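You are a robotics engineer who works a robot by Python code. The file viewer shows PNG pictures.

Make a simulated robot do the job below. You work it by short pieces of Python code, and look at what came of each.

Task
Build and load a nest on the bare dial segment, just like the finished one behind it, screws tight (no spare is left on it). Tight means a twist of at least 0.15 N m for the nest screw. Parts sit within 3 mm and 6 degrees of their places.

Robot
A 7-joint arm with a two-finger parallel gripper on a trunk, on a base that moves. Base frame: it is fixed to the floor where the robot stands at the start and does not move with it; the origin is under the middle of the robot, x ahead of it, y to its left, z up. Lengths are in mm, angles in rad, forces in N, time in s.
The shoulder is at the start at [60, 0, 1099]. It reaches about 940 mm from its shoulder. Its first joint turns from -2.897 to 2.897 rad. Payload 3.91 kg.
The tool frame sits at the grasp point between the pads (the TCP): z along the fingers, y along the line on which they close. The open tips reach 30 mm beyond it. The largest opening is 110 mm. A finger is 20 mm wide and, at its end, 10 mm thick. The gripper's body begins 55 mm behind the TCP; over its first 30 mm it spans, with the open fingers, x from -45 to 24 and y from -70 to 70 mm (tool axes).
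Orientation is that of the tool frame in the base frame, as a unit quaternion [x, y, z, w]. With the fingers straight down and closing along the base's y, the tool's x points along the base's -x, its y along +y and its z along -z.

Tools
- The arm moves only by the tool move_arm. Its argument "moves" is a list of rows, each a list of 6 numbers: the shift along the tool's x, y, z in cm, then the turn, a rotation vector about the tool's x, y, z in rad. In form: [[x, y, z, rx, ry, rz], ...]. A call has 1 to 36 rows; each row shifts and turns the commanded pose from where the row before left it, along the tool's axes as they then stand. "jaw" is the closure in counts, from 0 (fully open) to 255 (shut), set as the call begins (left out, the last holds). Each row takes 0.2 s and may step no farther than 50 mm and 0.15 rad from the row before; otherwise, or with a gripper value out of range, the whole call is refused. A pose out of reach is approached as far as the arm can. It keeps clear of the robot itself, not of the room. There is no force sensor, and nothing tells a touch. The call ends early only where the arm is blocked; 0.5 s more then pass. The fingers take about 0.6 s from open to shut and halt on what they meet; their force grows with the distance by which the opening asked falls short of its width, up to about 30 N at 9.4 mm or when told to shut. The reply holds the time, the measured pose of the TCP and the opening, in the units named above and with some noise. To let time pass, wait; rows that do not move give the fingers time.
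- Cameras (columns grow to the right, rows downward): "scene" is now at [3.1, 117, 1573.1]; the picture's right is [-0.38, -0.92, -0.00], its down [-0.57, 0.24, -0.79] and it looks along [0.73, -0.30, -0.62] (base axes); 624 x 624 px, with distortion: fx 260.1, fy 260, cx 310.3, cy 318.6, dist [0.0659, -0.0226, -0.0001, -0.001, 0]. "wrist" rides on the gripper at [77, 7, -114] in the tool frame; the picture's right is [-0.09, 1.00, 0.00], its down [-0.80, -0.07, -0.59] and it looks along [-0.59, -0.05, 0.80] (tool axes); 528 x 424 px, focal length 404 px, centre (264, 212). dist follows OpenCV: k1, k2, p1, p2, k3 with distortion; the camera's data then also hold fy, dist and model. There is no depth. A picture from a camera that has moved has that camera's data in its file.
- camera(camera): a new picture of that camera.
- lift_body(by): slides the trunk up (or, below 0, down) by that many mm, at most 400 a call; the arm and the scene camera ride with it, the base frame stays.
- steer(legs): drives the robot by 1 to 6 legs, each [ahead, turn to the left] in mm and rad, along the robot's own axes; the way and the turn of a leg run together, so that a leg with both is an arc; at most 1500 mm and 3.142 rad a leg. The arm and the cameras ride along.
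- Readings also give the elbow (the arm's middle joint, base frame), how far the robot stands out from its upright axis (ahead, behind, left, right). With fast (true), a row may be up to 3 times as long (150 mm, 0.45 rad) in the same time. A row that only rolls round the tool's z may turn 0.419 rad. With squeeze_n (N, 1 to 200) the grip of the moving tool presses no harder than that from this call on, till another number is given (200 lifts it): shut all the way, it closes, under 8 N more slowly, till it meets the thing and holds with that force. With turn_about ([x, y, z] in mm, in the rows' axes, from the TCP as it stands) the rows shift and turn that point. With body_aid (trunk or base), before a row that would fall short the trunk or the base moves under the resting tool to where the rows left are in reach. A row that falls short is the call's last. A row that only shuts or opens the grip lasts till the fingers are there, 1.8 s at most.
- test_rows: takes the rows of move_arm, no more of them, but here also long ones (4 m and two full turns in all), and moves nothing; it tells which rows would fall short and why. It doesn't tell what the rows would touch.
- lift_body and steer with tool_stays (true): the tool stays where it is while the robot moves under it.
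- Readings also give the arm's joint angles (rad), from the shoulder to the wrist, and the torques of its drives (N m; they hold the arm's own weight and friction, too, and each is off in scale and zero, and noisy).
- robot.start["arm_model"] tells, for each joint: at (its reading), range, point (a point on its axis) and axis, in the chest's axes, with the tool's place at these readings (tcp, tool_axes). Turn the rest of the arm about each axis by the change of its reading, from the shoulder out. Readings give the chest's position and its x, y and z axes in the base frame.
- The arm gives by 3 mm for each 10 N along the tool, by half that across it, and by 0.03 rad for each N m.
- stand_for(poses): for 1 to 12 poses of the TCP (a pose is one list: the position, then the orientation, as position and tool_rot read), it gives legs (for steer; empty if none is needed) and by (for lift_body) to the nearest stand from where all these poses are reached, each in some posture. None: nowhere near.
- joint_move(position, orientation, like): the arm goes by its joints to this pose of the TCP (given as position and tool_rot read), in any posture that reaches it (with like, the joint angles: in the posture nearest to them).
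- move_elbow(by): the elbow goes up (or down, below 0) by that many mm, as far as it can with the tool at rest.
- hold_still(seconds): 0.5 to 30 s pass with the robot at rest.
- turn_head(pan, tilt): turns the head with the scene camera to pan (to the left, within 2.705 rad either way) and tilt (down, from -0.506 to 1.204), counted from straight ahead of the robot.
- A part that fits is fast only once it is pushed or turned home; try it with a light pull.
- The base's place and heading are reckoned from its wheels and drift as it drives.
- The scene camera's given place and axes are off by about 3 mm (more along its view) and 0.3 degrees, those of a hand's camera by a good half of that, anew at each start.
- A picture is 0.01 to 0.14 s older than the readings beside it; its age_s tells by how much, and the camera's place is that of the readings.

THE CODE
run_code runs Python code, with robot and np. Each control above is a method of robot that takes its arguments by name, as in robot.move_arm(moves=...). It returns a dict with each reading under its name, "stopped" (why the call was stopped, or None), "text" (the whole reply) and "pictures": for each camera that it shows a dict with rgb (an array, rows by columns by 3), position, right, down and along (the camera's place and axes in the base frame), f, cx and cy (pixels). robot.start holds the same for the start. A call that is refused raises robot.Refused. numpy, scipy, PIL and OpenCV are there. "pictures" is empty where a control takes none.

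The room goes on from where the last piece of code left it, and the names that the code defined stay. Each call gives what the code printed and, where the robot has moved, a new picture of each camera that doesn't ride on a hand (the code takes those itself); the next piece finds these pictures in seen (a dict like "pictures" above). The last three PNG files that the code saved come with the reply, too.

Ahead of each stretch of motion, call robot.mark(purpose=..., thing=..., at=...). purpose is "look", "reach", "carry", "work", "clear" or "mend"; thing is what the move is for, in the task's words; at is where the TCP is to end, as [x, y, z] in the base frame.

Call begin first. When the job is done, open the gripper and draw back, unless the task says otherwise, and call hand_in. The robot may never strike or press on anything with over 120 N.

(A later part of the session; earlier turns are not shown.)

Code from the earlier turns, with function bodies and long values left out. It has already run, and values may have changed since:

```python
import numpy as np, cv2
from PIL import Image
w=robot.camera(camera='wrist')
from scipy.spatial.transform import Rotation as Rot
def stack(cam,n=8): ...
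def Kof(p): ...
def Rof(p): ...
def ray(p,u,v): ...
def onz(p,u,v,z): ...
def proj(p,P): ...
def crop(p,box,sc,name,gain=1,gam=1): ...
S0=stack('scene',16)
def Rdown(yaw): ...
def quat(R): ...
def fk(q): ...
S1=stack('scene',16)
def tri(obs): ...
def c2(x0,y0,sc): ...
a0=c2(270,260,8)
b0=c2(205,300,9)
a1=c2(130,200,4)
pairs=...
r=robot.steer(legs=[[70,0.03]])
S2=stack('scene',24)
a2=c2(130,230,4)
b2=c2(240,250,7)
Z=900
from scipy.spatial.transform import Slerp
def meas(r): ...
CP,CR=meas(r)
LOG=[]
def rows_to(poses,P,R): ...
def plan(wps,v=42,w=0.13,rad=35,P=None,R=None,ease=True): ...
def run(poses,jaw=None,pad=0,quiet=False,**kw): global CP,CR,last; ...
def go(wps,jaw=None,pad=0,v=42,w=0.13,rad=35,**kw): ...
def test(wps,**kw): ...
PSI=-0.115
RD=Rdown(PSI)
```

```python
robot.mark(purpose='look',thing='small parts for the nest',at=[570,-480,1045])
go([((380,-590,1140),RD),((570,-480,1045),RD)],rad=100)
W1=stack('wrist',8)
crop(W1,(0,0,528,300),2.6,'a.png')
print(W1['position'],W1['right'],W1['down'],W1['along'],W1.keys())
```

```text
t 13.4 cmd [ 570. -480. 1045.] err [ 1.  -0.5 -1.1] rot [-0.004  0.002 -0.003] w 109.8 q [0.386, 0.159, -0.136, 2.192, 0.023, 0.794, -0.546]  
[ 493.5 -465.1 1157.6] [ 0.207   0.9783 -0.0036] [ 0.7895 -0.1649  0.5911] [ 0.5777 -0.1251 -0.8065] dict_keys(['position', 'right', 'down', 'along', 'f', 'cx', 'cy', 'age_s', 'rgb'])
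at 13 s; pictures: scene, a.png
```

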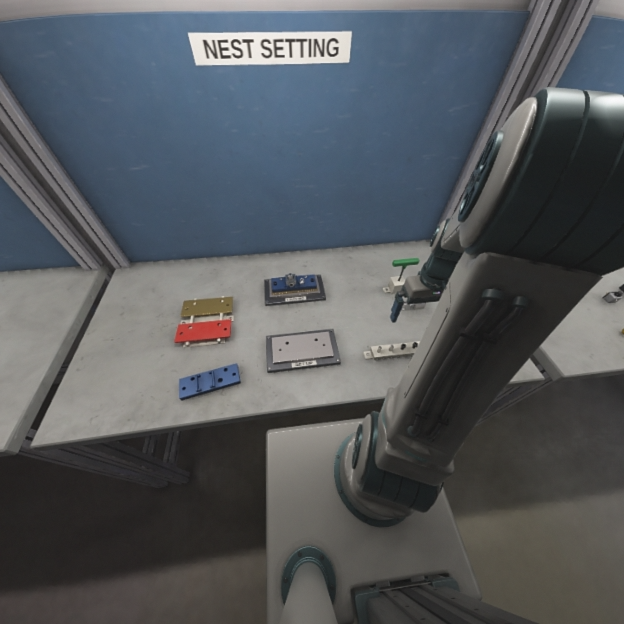

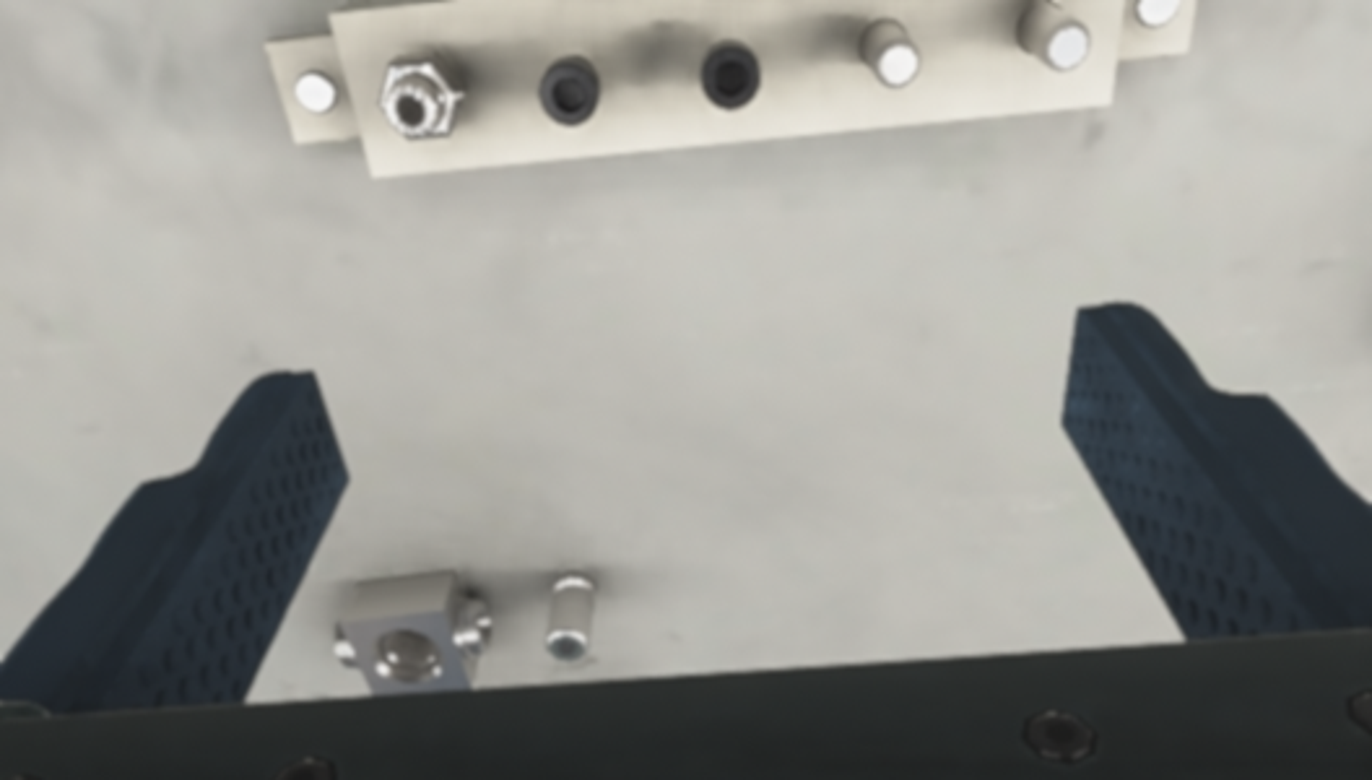

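```python
robot.mark(purpose='look',thing='finished nest',at=[858,-211,1025])
go([((858,-211,1025),RD)])
W2=stack('wrist',12)
crop(W2,(60,0,480,270),3.4,'a.png')
crop(W2,(170,50,370,230),6,'b.png',1.2,0.8)
```

```text
t 16.1 cmd [ 858. -211. 1025.] err [ 0.6 -1.5 -0.3] rot [-0.004  0.002 -0.003] w 109.8 q [-0.182, 0.675, 0.037, 1.419, -0.03, 1.052, 0.216]
at 16 s; pictures: scene, a.png, b.png
```

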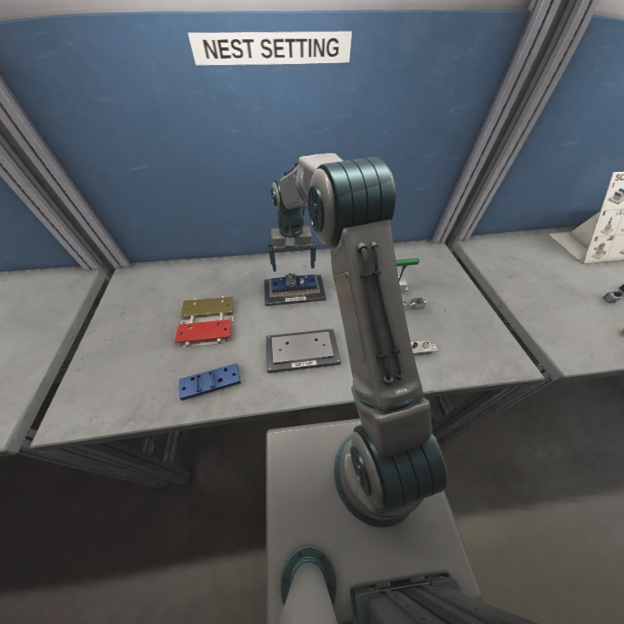

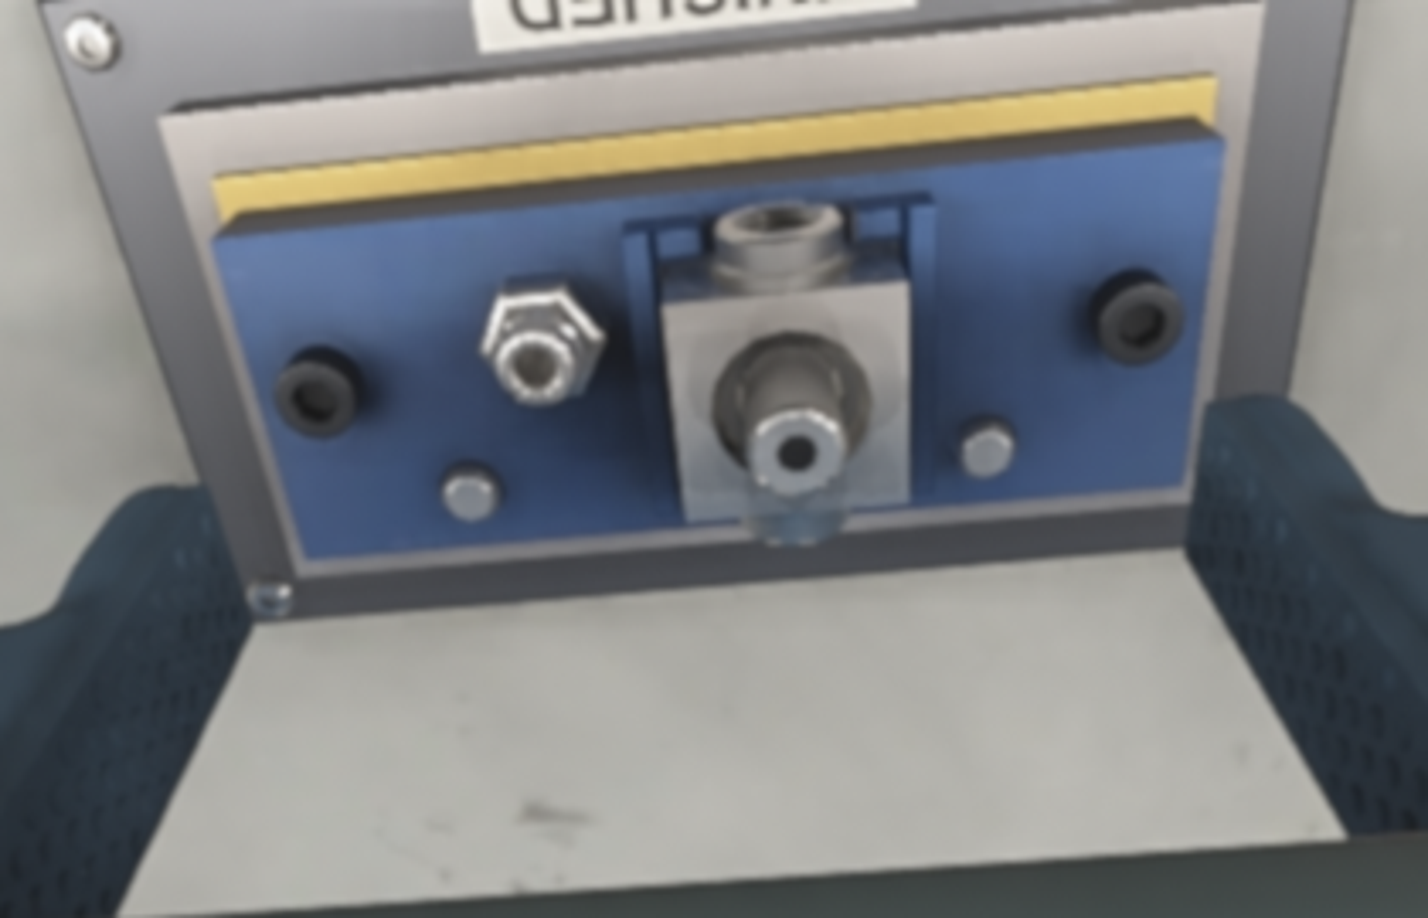

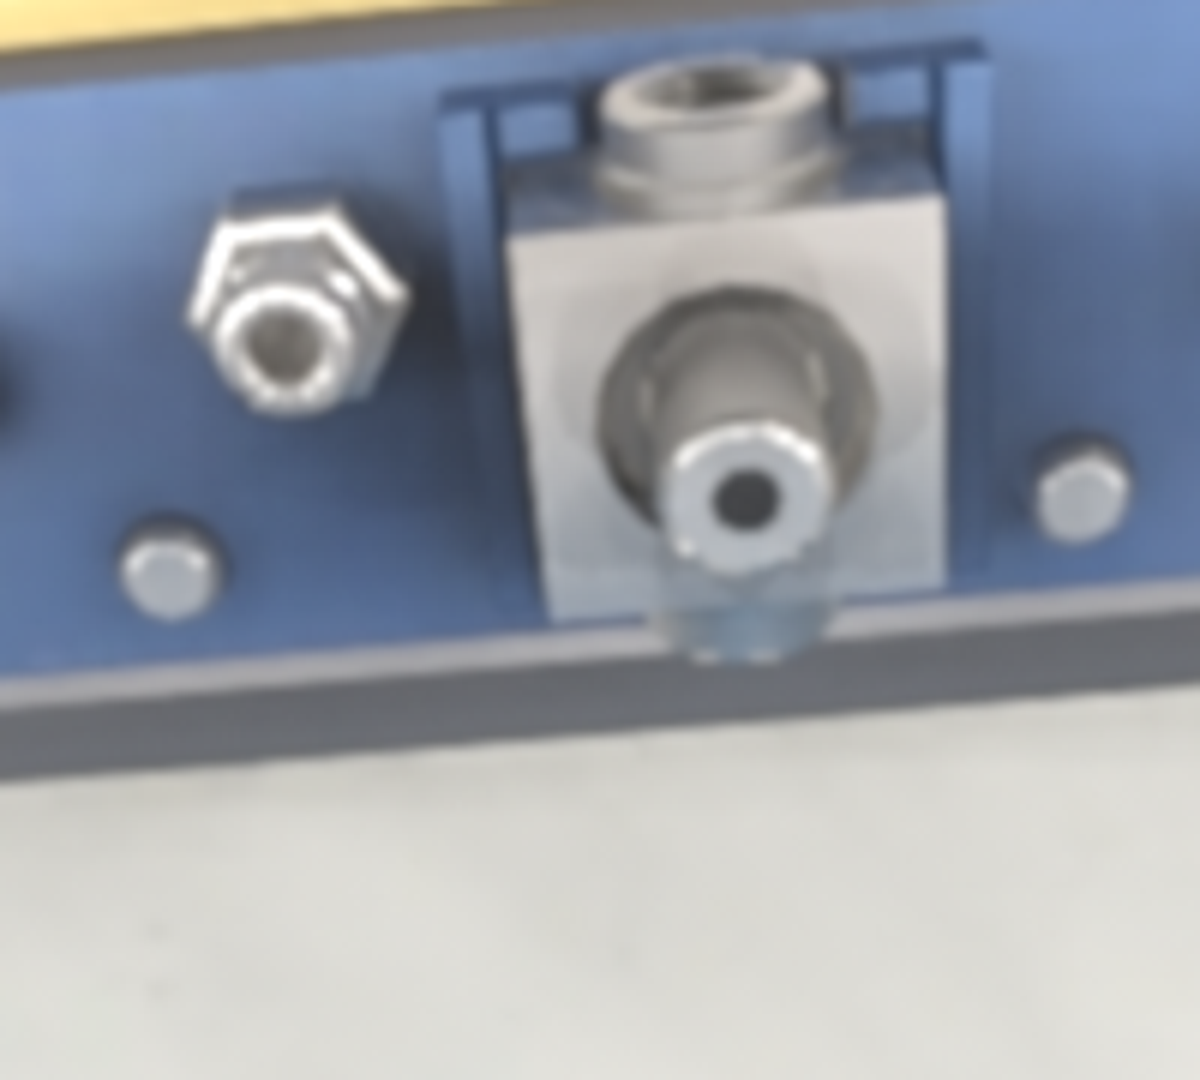

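```python
robot.mark(purpose='reach',thing='first dowel pin',at=[560,-393,960])
go([((795,-213,1022),RD)])
W3=stack('wrist',12)
crop(W3,(110,110,430,280),4.4,'a.png')
go([((622,-222,1005),RD)])
W4=stack('wrist',12)
crop(W4,(60,0,528,270),3,'b.png')
```

```text
t 17.1 cmd [ 795. -213. 1022.] err [-0.6 -0.2 -1.3] rot [-0.004  0.    -0.003] w 109.8 q [-0.183, 0.524, 0.038, 1.7, -0.026, 0.92, 0.225]  
t 18.7 cmd [ 622. -222. 1005.] err [-1.  -1.1 -0.7] rot [-0.004  0.    -0.003] w 109.8 q [-0.185, 0.192, 0.045, 2.3, -0.017, 0.653, 0.234]
at 19 s; pictures: scene, a.png, b.png
```

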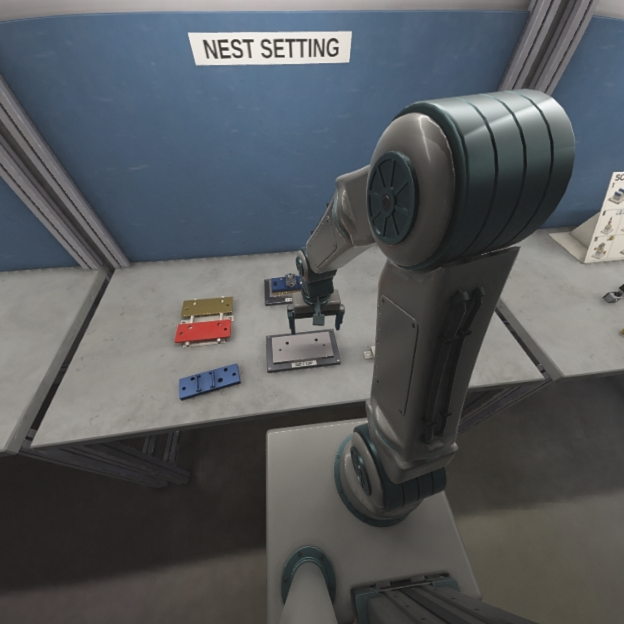

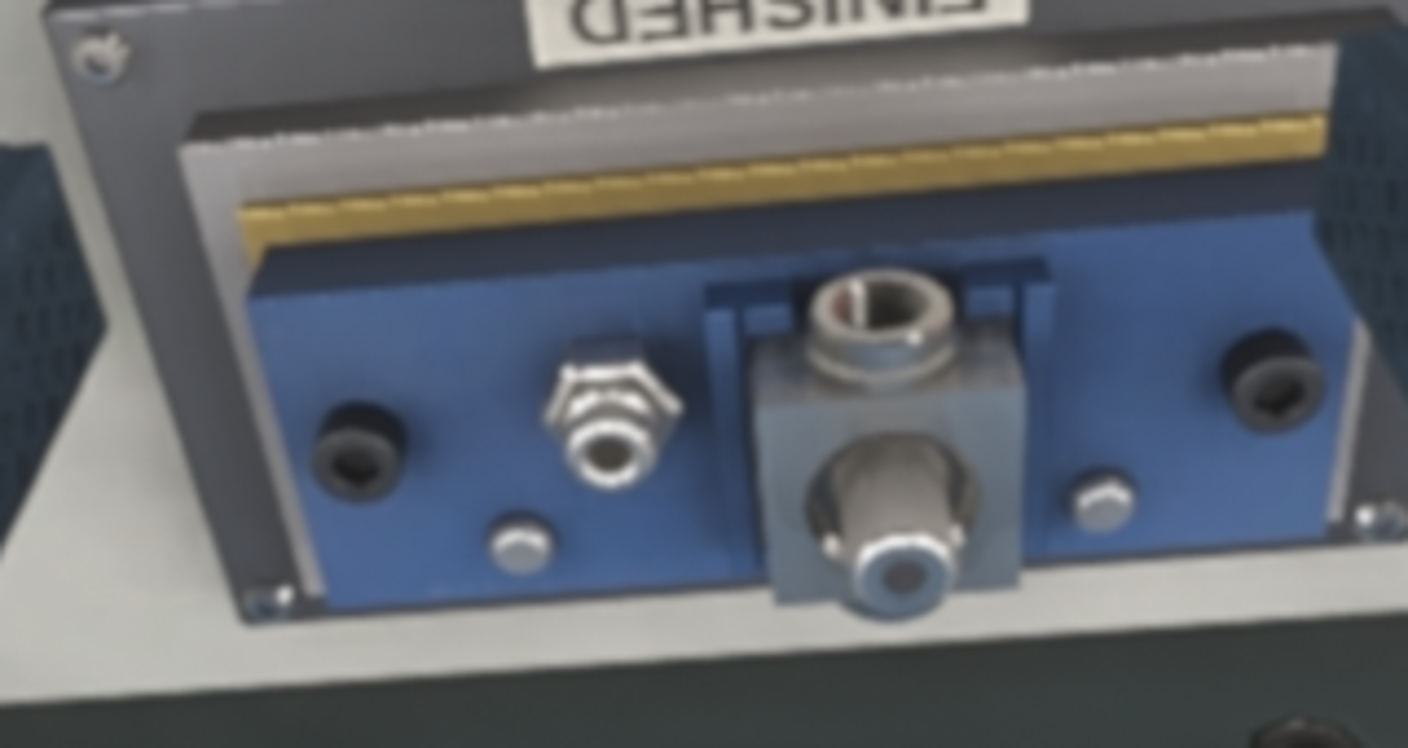

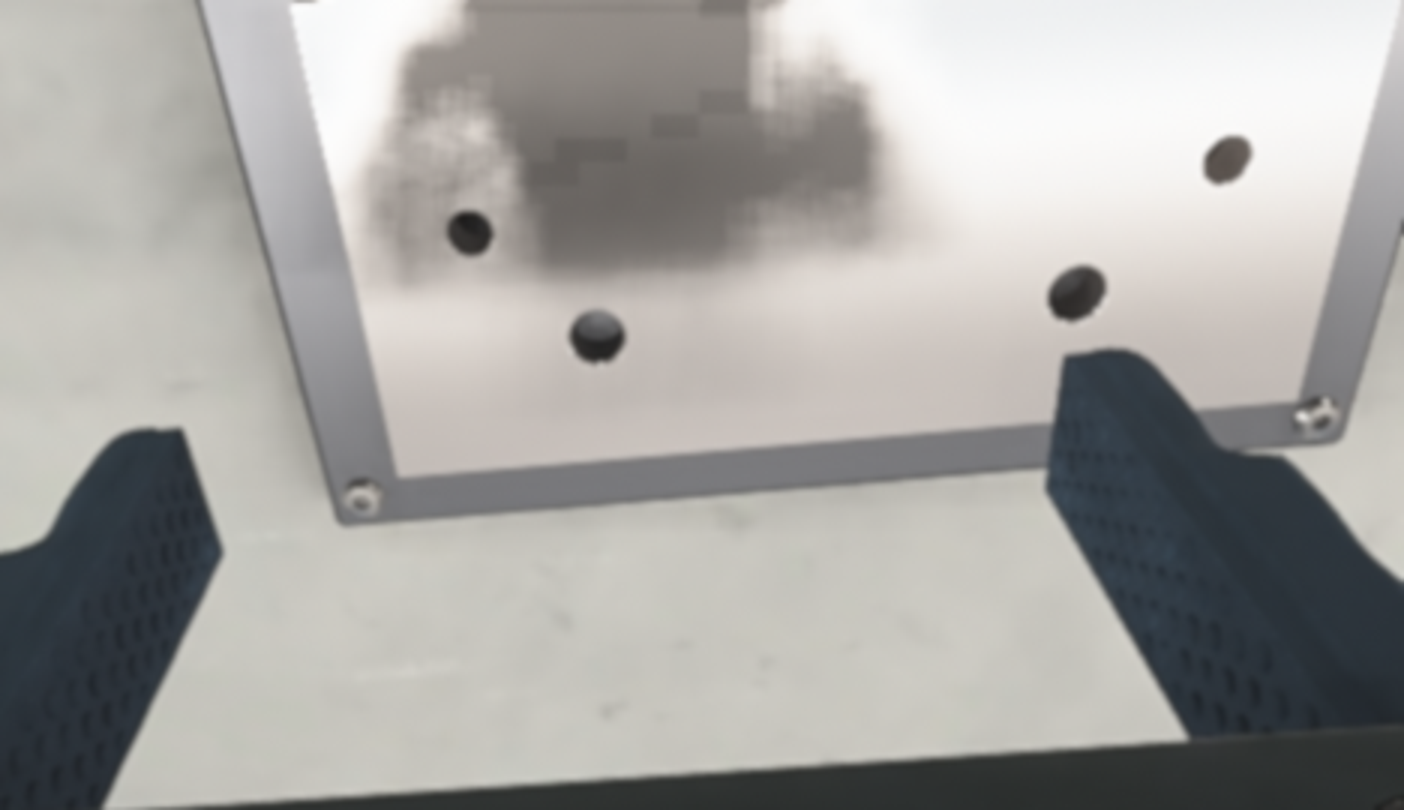

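```python
w2=c2(60,0,3.4);w3=c2(110,110,4.4);w4=c2(60,0,3);w1=c2(0,0,2.6)
F={}
for k,(A_,B_) in dict(segc=((160,117),(179,150)),shimc=((213,180),(238,210)),nestc=((215,240),(248,298)),nestb=((237,214),(270,249)),nestback=((308,560),(328,608)),scrR=((315,399),(357,461)),scrL=((1137,323),(1274,388)),dowR=((469,495),(520,548)),dowL=((987,451),(1102,505)),hex=((534,366),(608,453)),plung=((796,454),(904,574)),bodyc=((663,304),(760,407)),bodyc2=((909,281),(1025,388)),bodyc3=((688,520),(777,603)),bodyc4=((910,500),(1018,586)),wall=((625,236),(706,310)),wall2=((935,206),(1053,287)),bolt=((93,43),(101,58)),port=((779,220),(882,305))).items():
    F[k],e=tri([(W2,*w2(*A_)),(W3,*w3(*B_))]);print(k,F[k].round(1),e)
print()
for k,(A_,B_) in dict(dL=((1077,293),b2(328,652)),dR=((597,336),b2(531,628)),sL=((1227,159),b2(279,698)),sR=((470,232),b2(585,664))).items():
    print(k,[onz(W4,*w4(*A_),z).round(1).tolist() for z in (910,920,930)],tri([(W4,*w4(*A_)),(S2,*B_)]))
# wrist camera in the tool frame
rr=[robot.hold_still.__name__]
p,Rm=meas(last)
print(Rm.T@(W4['position']-p),Rof(W4)@Rm)
for sx in(10,-10):
  for sy in(-55,55): print(sx,sy,proj(W4,p+Rm@[sx,sy,30]))
print([w4(*x) for x in[(182,429),(1065,355),(223,552),(1047,489)]])
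```

```text
segc [ 815.1 -290.6  908.3] [[0.91, -0.26], [-0.77, 0.27]]
shimc [ 825.5 -285.8  909. ] [[1.32, -0.4], [-1.12, 0.4]]
nestc [ 830.6 -282.6  926. ] [[1.29, -0.4], [-1.08, 0.4]]
nestb [ 830.3 -282.1  913.6] [[1.87, -0.59], [-1.59, 0.59]]
nestback [ 885.1 -288.7  927.9] [[0.54, -0.19], [-0.47, 0.19]]
scrR [ 855.1 -273.9  933.7] [[1.56, -0.52], [-1.32, 0.51]]
scrL [ 869.9 -146.8  931.7] [[1.54, -0.21], [-1.33, 0.08]]
dowR [ 877.5 -256.2  930.6] [[1.23, -0.39], [-1.06, 0.36]]
dowL [ 887.8 -170.9  929.3] [[1.11, -0.17], [-0.97, 0.1]]
hex [ 852.8 -236.5  944.9] [[1.44, -0.41], [-1.22, 0.36]]
plung [ 865.7 -200.7  963.3] [[1.77, -0.39], [-1.51, 0.29]]
bodyc [ 845.9 -215.2  950.3] [[2.06, -0.54], [-1.75, 0.44]]
bodyc2 [ 849.6 -181.9  950.3] [[1.42, -0.28], [-1.21, 0.17]]
bodyc3 [ 880.2 -219.   948.5] [[1.82, -0.48], [-1.57, 0.4]]
bodyc4 [ 883.9 -185.6  948.3] [[0.99, -0.17], [-0.86, 0.11]]
wall [ 840.6 -220.6  933.5] [[1.14, -0.29], [-0.98, 0.24]]
wall2 [ 844.9 -175.7  935.8] [[1.63, -0.33], [-1.39, 0.2]]
bolt [ 804.2 -301.2  896.2] [[1.01, -0.27], [-0.85, 0.29]]
port [ 841.5 -197.9  938.4] [[1.65, -0.38], [-1.41, 0.28]]

dL [[637.1, -144.4, 910.0], [632.7, -147.4, 920.0], [628.2, -150.4, 930.0]] (array([ 635.08744322, -146.14361481,  927.7004005 ]), [[7.35, 9.88], [1.32, 1.66]])
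dR [[627.7, -228.6, 910.0], [623.7, -227.5, 920.0], [619.7, -226.5, 930.0]] (array([ 603.87928748, -220.58747015,  971.1716746 ]), [[4.83, 0.65], [0.69, 0.06]])
sL [[619.0, -120.6, 910.0], [615.4, -124.8, 920.0], [611.8, -129.0, 930.0]] (array([ 618.74991769, -123.41609918,  926.84092118]), [[8.46, 10.85], [1.45, 1.74]])
sR [[605.1, -245.8, 910.0], [602.2, -244.0, 920.0], [599.3, -242.1, 930.0]] (array([ 590.52434814, -236.70778844,  960.01516525]), [[-0.37, 0.06], [-0.05, 0.01]])
[  77.5915918     6.14760373 -113.44378277] [[-8.86597478e-02  9.96061805e-01 -5.74344390e-04]
 [-8.02597361e-01 -7.17808858e-02 -5.92186610e-01]
 [-5.89895691e-01 -5.20421482e-02  8.05800651e-01]]
10 -55 [[123.80580158 144.93851993]]
10 55 [[408.3152955  121.54667627]]
-10 -55 [[137.71738079 187.66690009]]
-10 55 [[402.3319807  167.43554951]]
[(120.16666666666666, 142.5), (414.5, 117.83333333333333), (133.83333333333331, 183.5), (408.5, 162.5)]
at 19 s; pictures: none, as the robot has not moved
```

```python
rs=[robot.camera(camera='wrist') for i in range(20)]
print(rs[0].keys())
P_=np.array([x['pictures']['wrist']['position'] for x in rs]);print(P_.mean(0),P_.std(0),P_[:4])
A_=np.array([x['pictures']['wrist']['along'] for x in rs]);print(A_.mean(0),A_.std(0))
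print(W4['position'],W4['along'])
for cp,cr,l in LOG:
    p,Rm=meas(l); Rc=np.array(l['chest axes']).T; f,Rf=fk(l['joint angles']); print(cp,p,(Rc@f+l['chest position']).round(1),l['chest position'],l['robot x, y, heading'],l['tool_rot'])
for Wk,(cp,cr,l) in zip((W1,W2,W3,W4),LOG):
    print((cr.T@(Wk['position']-cp)).round(2),Rot.from_matrix(Rof(Wk)@cr).as_rotvec().round(4))
```

```text
dict_keys(['stopped', 'text', 'taken', 'pictures'])
[ 544.7 -207.4 1117.7] [0.00000000e+00 2.84217094e-14 2.27373675e-13] [[ 544.7 -207.4 1117.7]
 [ 544.7 -207.4 1117.7]
 [ 544.7 -207.4 1117.7]
 [ 544.7 -207.4 1117.7]]
[ 0.5795 -0.1244 -0.8054] [1.11022302e-16 2.77555756e-17 2.22044605e-16]
[ 544.7 -207.4 1117.7] [ 0.5795 -0.1244 -0.8054]
[ 570. -480. 1045.] [ 571.  -480.5 1043.9] [ 570.9 -481.2 1043.5] [213.0, -251.1, 1098.0] [214.0, -250.8, -0.127] [0.059, 0.998, -0.002, -0.001]
[ 858. -211. 1025.] [ 858.6 -212.5 1024.7] [ 858.9 -212.7 1024.1] [213.1, -251.1, 1098.0] [214.0, -250.8, -0.127] [0.059, 0.998, -0.002, -0.001]
[ 795. -213. 1022.] [ 794.4 -213.2 1020.7] [ 794.  -214.6 1020.6] [213.0, -251.0, 1098.0] [214.0, -250.8, -0.127] [0.059, 0.998, -0.002, 0.0]
[ 622. -222. 1005.] [ 621.  -223.1 1004.3] [ 622.  -223.2 1002.8] [213.5, -250.3, 1097.8] [214.0, -250.8, -0.127] [0.059, 0.998, -0.002, 0.0]
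[  77.7     6.02 -112.6 ] [ 0.4747  0.527  -1.6018]
[  76.73    4.53 -113.  ] [ 0.4762  0.5274 -1.5989]
[  78.69    6.71 -112.4 ] [ 0.4786  0.5281 -1.6   ]
[  78.46    5.63 -112.7 ] [ 0.4766  0.5279 -1.5999]
at 19 s; pictures: none, as the robot has not moved
```

```python
def cropg(p,box,sc,name=None,gain=1,gam=1,marks=(),step=10):
    from PIL import ImageDraw
    a=np.clip(255*(np.clip(p['rgb']*gain,0,255)/255.)**gam,0,255).astype(np.uint8)
    im=Image.fromarray(a).crop(box); im=im.resize((int(im.width*sc),int(im.height*sc)),Image.BICUBIC)
    d=ImageDraw.Draw(im)
    f=lambda u,v:((u+.5-box[0])*sc,(v+.5-box[1])*sc)
    for u in range(-(-box[0]//step)*step,box[2],step):
        x,_=f(u,0); d.line([(x,0),(x,8)],fill=(255,255,0)); d.text((x+2,8),str(u),fill=(255,255,0))
    for v in range(-(-box[1]//step)*step,box[3],step):
        _,y=f(0,v); d.line([(0,y),(8,y)],fill=(255,255,0)); d.text((10,y-5),str(v),fill=(255,255,0))
    cols=[(255,0,0),(0,255,0),(0,200,255),(255,0,255),(255,160,0)]
    for i,m in enumerate(marks):
        m=np.atleast_2d(m); c=cols[i%5]
        if len(m)==1:
            x,y=f(*m[0]); d.line([(x-6,y),(x+6,y)],fill=c); d.line([(x,y-6),(x,y+6)],fill=c)
        else: d.line([f(*q) for q in m],fill=c)
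    if name: im.save(name)
    return im
def side(ims,name):
    W=sum(i.width for i in ims)+10*(len(ims)-1);H=max(i.height for i in ims);o=Image.new('RGB',(W,H));x=0
    for i in ims:o.paste(i,(x,0));x+=i.width+10
    o.save(name)
side([cropg(W1,(50,125,150,285),7,gam=.5),cropg(W1,(395,100,495,260),7,gam=.5)],'a.png')
side([cropg(W4,(240,95,280,130),16),cropg(W4,(400,80,440,115),16)],'b.png')
side([cropg(W1,(320,0,430,45),12)],'c.png')
```

```text
at 19 s; pictures: a.png, b.png, c.png
```

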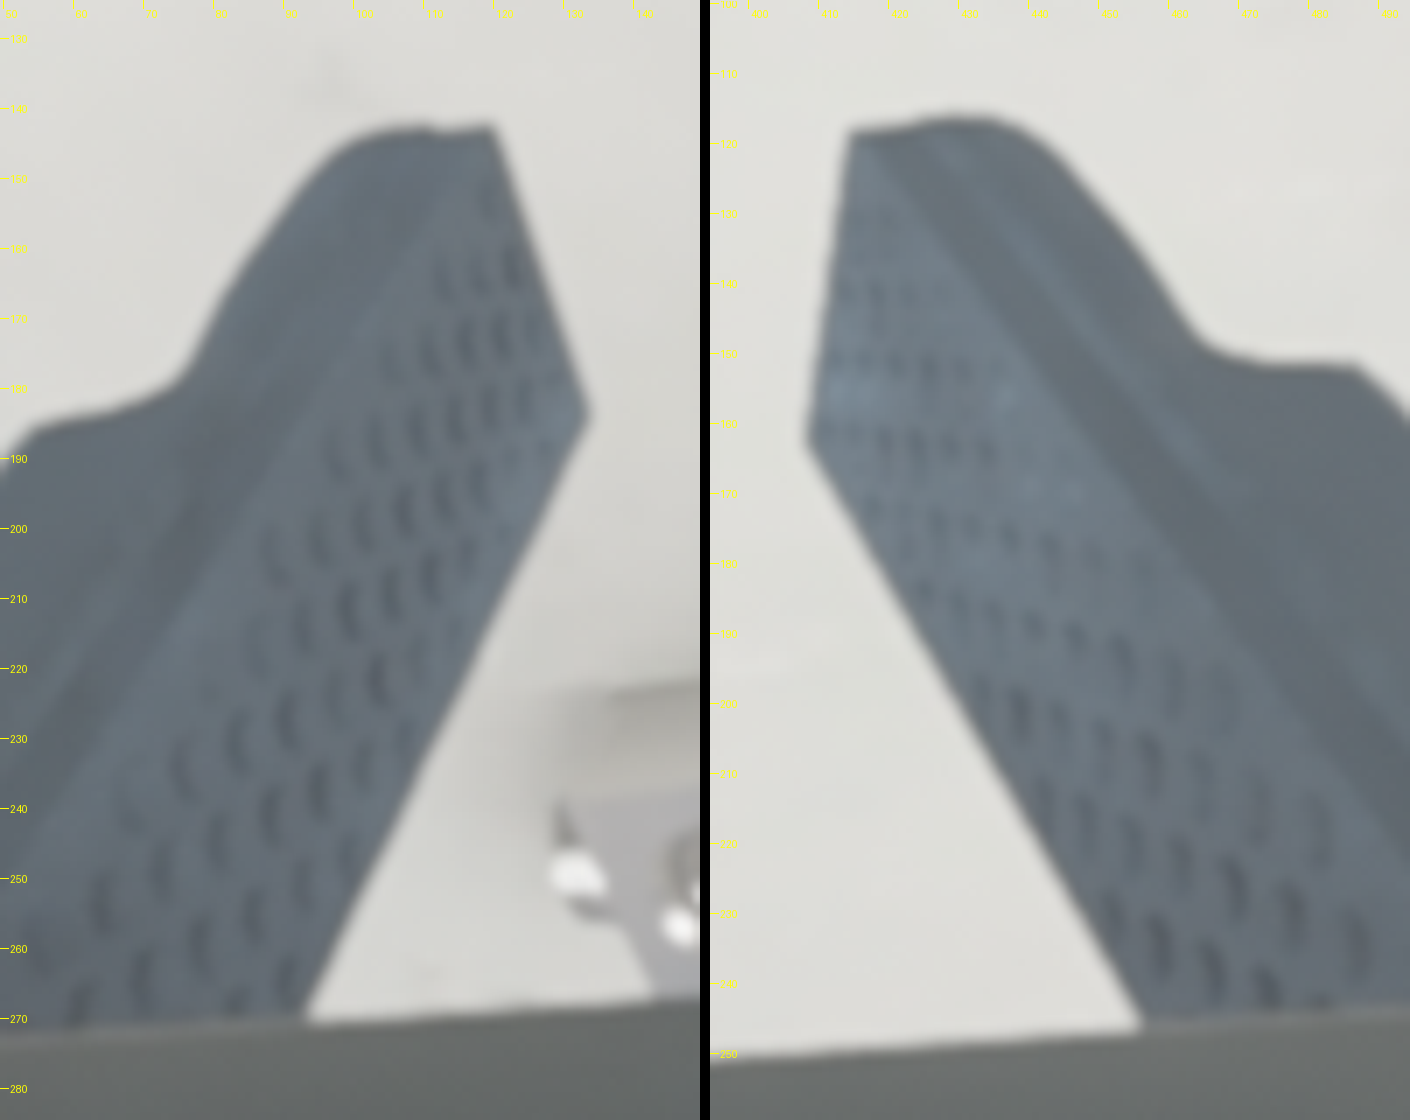

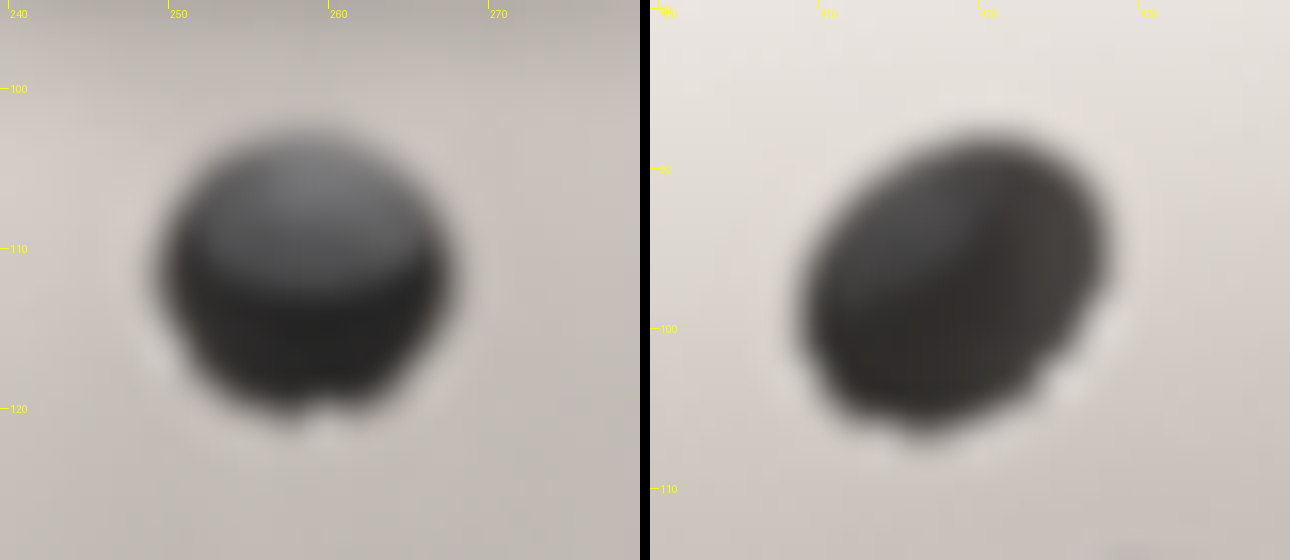

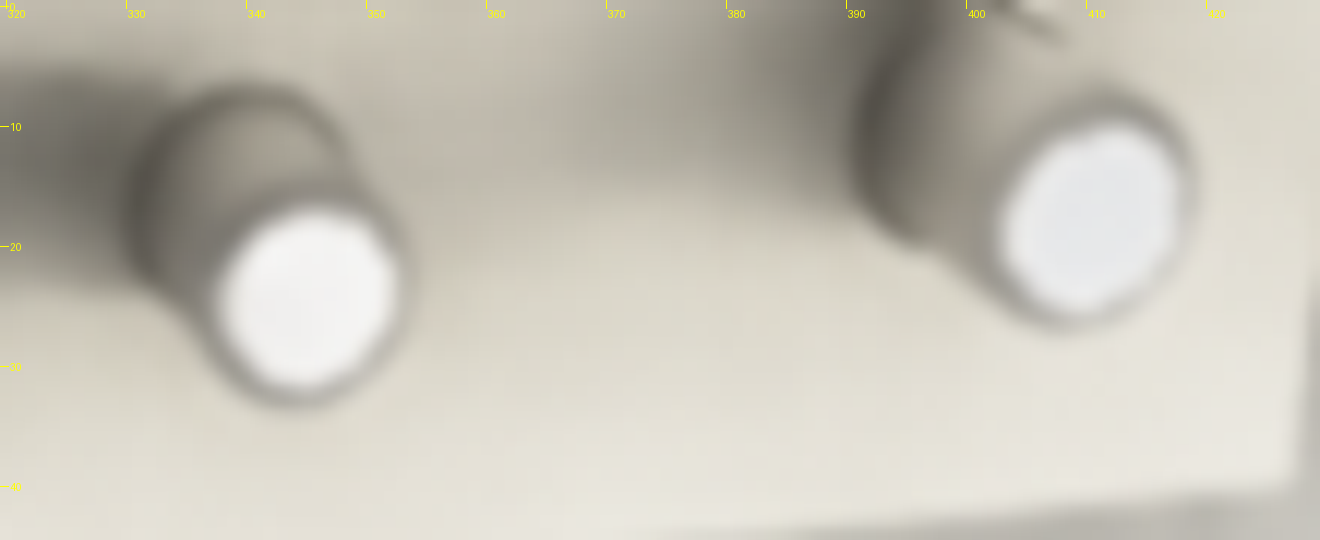

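```python
from scipy.optimize import least_squares
# nominal mount from the start picture
w0=w['pictures']['wrist']; p0_,R0_=meas(robot.start)
print(R0_.T@(w0['position']-p0_),Rof(w0)@R0_)
for Wk,(cp,cr,l) in zip((W1,W2,W3,W4),LOG):
    p,Rm=meas(l);print((Rm.T@(Wk['position']-p)).round(2),Rot.from_matrix(Rof(Wk)@Rm).as_rotvec().round(4),Wk['f'],Wk['cx'],Wk['cy'])
RCN=Rot.from_rotvec(np.mean([Rot.from_matrix(Rof(Wk)@meas(l)[1]).as_rotvec() for Wk,(cp,cr,l) in zip((W1,W2,W3,W4),LOG)],0)).as_matrix()
def camT(c,Rc,f=404.): return dict(position=np.array(c),right=Rc[0],down=Rc[1],along=Rc[2],f=f,cx=W4['cx']-.5,cy=W4['cy']-.5)
obs=np.array([[119.7,142.0],[414.3,118.0],[133.7,183.6],[408.0,162.5]])
def res(x,pr):
    C=camT(x[:3],Rot.from_rotvec(x[3:6]).as_matrix()@RCN); hw=x[6]
    P=np.array([[hw,-54.9,30],[hw,54.9,30],[-hw,-54.9,30],[-hw,54.9,30]])
    r=list(((proj(C,P)-obs)/.4).ravel())
    for k,q in((2,(92.5,270.3)),(3,(456.3,246.5))):
        a,b=proj(C,[P[k],P[k]-[0,0,40]]); d=(b-a)/np.linalg.norm(b-a); e=np.array(q)-a; r.append((d[0]*e[1]-d[1]*e[0])/.5)
    return np.r_[r,x[3:6]/pr,(hw-10)/1]
for pr in(.003,.03):
    o=least_squares(res,[77,7,-114,0,0,0,10],args=(pr,));print(o.x.round(4),o.fun.round(1))
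```

```text
[  79.4    6.2 -114.2] [[-0.08825622  0.996097   -0.00126906]
 [-0.80131291 -0.07175463 -0.59392668]
 [-0.59169964 -0.05140081  0.80451817]]
[  78.97    5.69 -113.59] [ 0.4798  0.5242 -1.5999] 404.4 264.0 212.0
[  77.71    5.24 -113.19] [ 0.4813  0.5246 -1.597 ] 404.4 264.0 212.0
[  78.11    6.29 -113.74] [ 0.482   0.5238 -1.5984] 404.4 264.0 212.0
[  77.59    6.15 -113.44] [ 0.48    0.5237 -1.5983] 404.4 264.0 212.0
[ 7.407540e+01  5.329300e+00 -1.087594e+02  1.800000e-03 -2.000000e-04
  5.000000e-04  9.365200e+00] [ 0.5  0.1 -0.1 -0.3 -0.1  0.2 -0.2  0.4 -0.5  0.4  0.6 -0.1  0.2 -0.6]
[ 7.453900e+01  5.290100e+00 -1.084203e+02  5.500000e-03 -7.000000e-04
  4.000000e-04  9.349100e+00] [ 0.3  0.1  0.1 -0.3 -0.3 -0.1 -0.1  0.2 -0.  -0.   0.2 -0.   0.  -0.7]
at 19 s; pictures: none, as the robot has not moved
```

```python
o=least_squares(res,[77,7,-114,0,0,0,10],args=(.003,))
CC=o.x[:3].copy();RC=Rot.from_rotvec(o.x[3:6]).as_matrix()@RCN
CCN=np.array([78.,6.1,-113.7])
def toolpose(Wk):
    Rm=Rof(Wk).T@RCN; return np.array(Wk['position'])-Rm@CCN,Rm
def camW(p,Rm,rgb=None,cc=None,rc=None):
    cc=CC if cc is None else cc; rc=RC if rc is None else rc
    C=camT(p+Rm@cc,rc@Rm.T,404.4); C['rgb']=rgb; return C
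V1=camW(*toolpose(W1),W1['rgb']);V4=camW(*toolpose(W4),W4['rgb'])
for z in (905,915,925,935):
    print(z,[onz(V1,u,v,z).round(1).tolist() for u,v in[(410.3,17.8),(345,24.3),w1(731,76),w1(570,93),w1(372,178),w1(1110,103)]])
S3=stack('scene',12)
p,Rm=meas(last)
tips=[proj(S3,[p+Rm@[sx,sy,z] for sx,z in[(10,-20),(10,30),(-10,30),(-10,-20)]]) for sy in(-55,55)]
cropg(S3,(260,290,360,380),12,'a.png',1.5,.8,marks=tips)
```

```text
905 [[560.1, -396.3, 905.0], [555.9, -432.4, 905.0], [550.7, -468.6, 905.0], [546.8, -504.1, 905.0], [555.3, -554.1, 905.0], [573.5, -387.1, 905.0]]
915 [[557.5, -399.1, 915.0], [553.5, -433.8, 915.0], [548.5, -468.5, 915.0], [544.8, -502.6, 915.0], [552.9, -550.6, 915.0], [570.5, -390.3, 915.0]]
925 [[555.0, -401.9, 925.0], [551.2, -435.2, 925.0], [546.4, -468.4, 925.0], [542.8, -501.0, 925.0], [550.6, -547.0, 925.0], [567.4, -393.5, 925.0]]
935 [[552.5, -404.8, 935.0], [548.8, -436.6, 935.0], [544.2, -468.3, 935.0], [540.8, -499.5, 935.0], [548.2, -543.5, 935.0], [564.3, -396.7, 935.0]]
at 19 s; pictures: a.png
```

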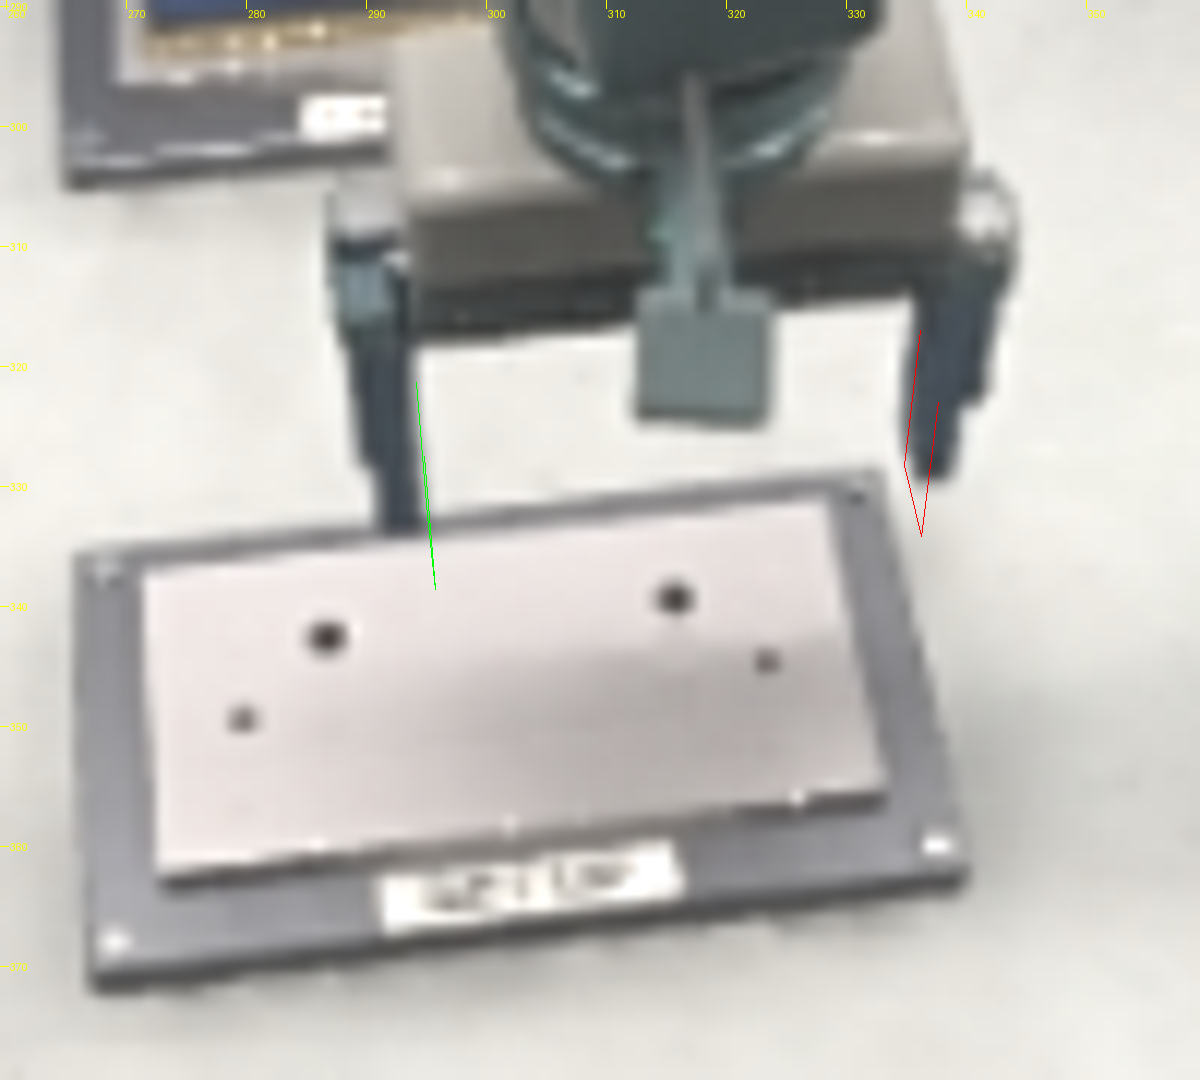

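```python
VIEWS={}
def shot(name,n=10):
    Wk=stack('wrist',n); p,Rm=toolpose(Wk); l=LOG[-1][2]
    f,Rf=fk(l['joint angles']);Rc=np.array([[0.9918,-0.1275,0],[0.1275,0.9918,0],[0,0,1]]).T
    VIEWS[name]=dict(rgb=Wk['rgb'],pp=p,Rp=Rm,pr=meas(l)[0],Rr=meas(l)[1],pf=Rc@f+[213.1,-251,1098],Rf=Rc@Rf,cp=CP.copy(),cr=CR.copy(),w=l['width'])
    return Wk
for nm,Wk,(cp,cr,l) in zip(('W1','W2','W3','W4'),(W1,W2,W3,W4),LOG):
    p,Rm=toolpose(Wk);f,Rf=fk(l['joint angles']);Rc=np.array([[0.9918,-0.1275,0],[0.1275,0.9918,0],[0,0,1]]).T
    VIEWS[nm]=dict(rgb=Wk['rgb'],pp=p,Rp=Rm,pr=meas(l)[0],Rr=meas(l)[1],pf=Rc@f+[213.1,-251,1098],Rf=Rc@Rf,cp=cp,cr=cr,w=l['width'])
robot.mark(purpose='reach',thing='first dowel pin',at=[554,-402,990])
go([((553,-401,990),RD)],jaw=192)
W5=shot('W5')
cropg(W5,(0,0,528,280),2.7,'a.png',step=20)
cropg(W5,(190,80,340,220),8,'b.png',gam=.7)
```

```text
t 20.4 cmd [ 553. -401.  990.] err [-0.1 -2.3 -1.3] rot [ 0.     0.    -0.001] w 27.3 q [0.215, 0.154, -0.141, 2.419, 0.038, 0.571, -0.396]
at 20 s; pictures: scene, a.png, b.png
```

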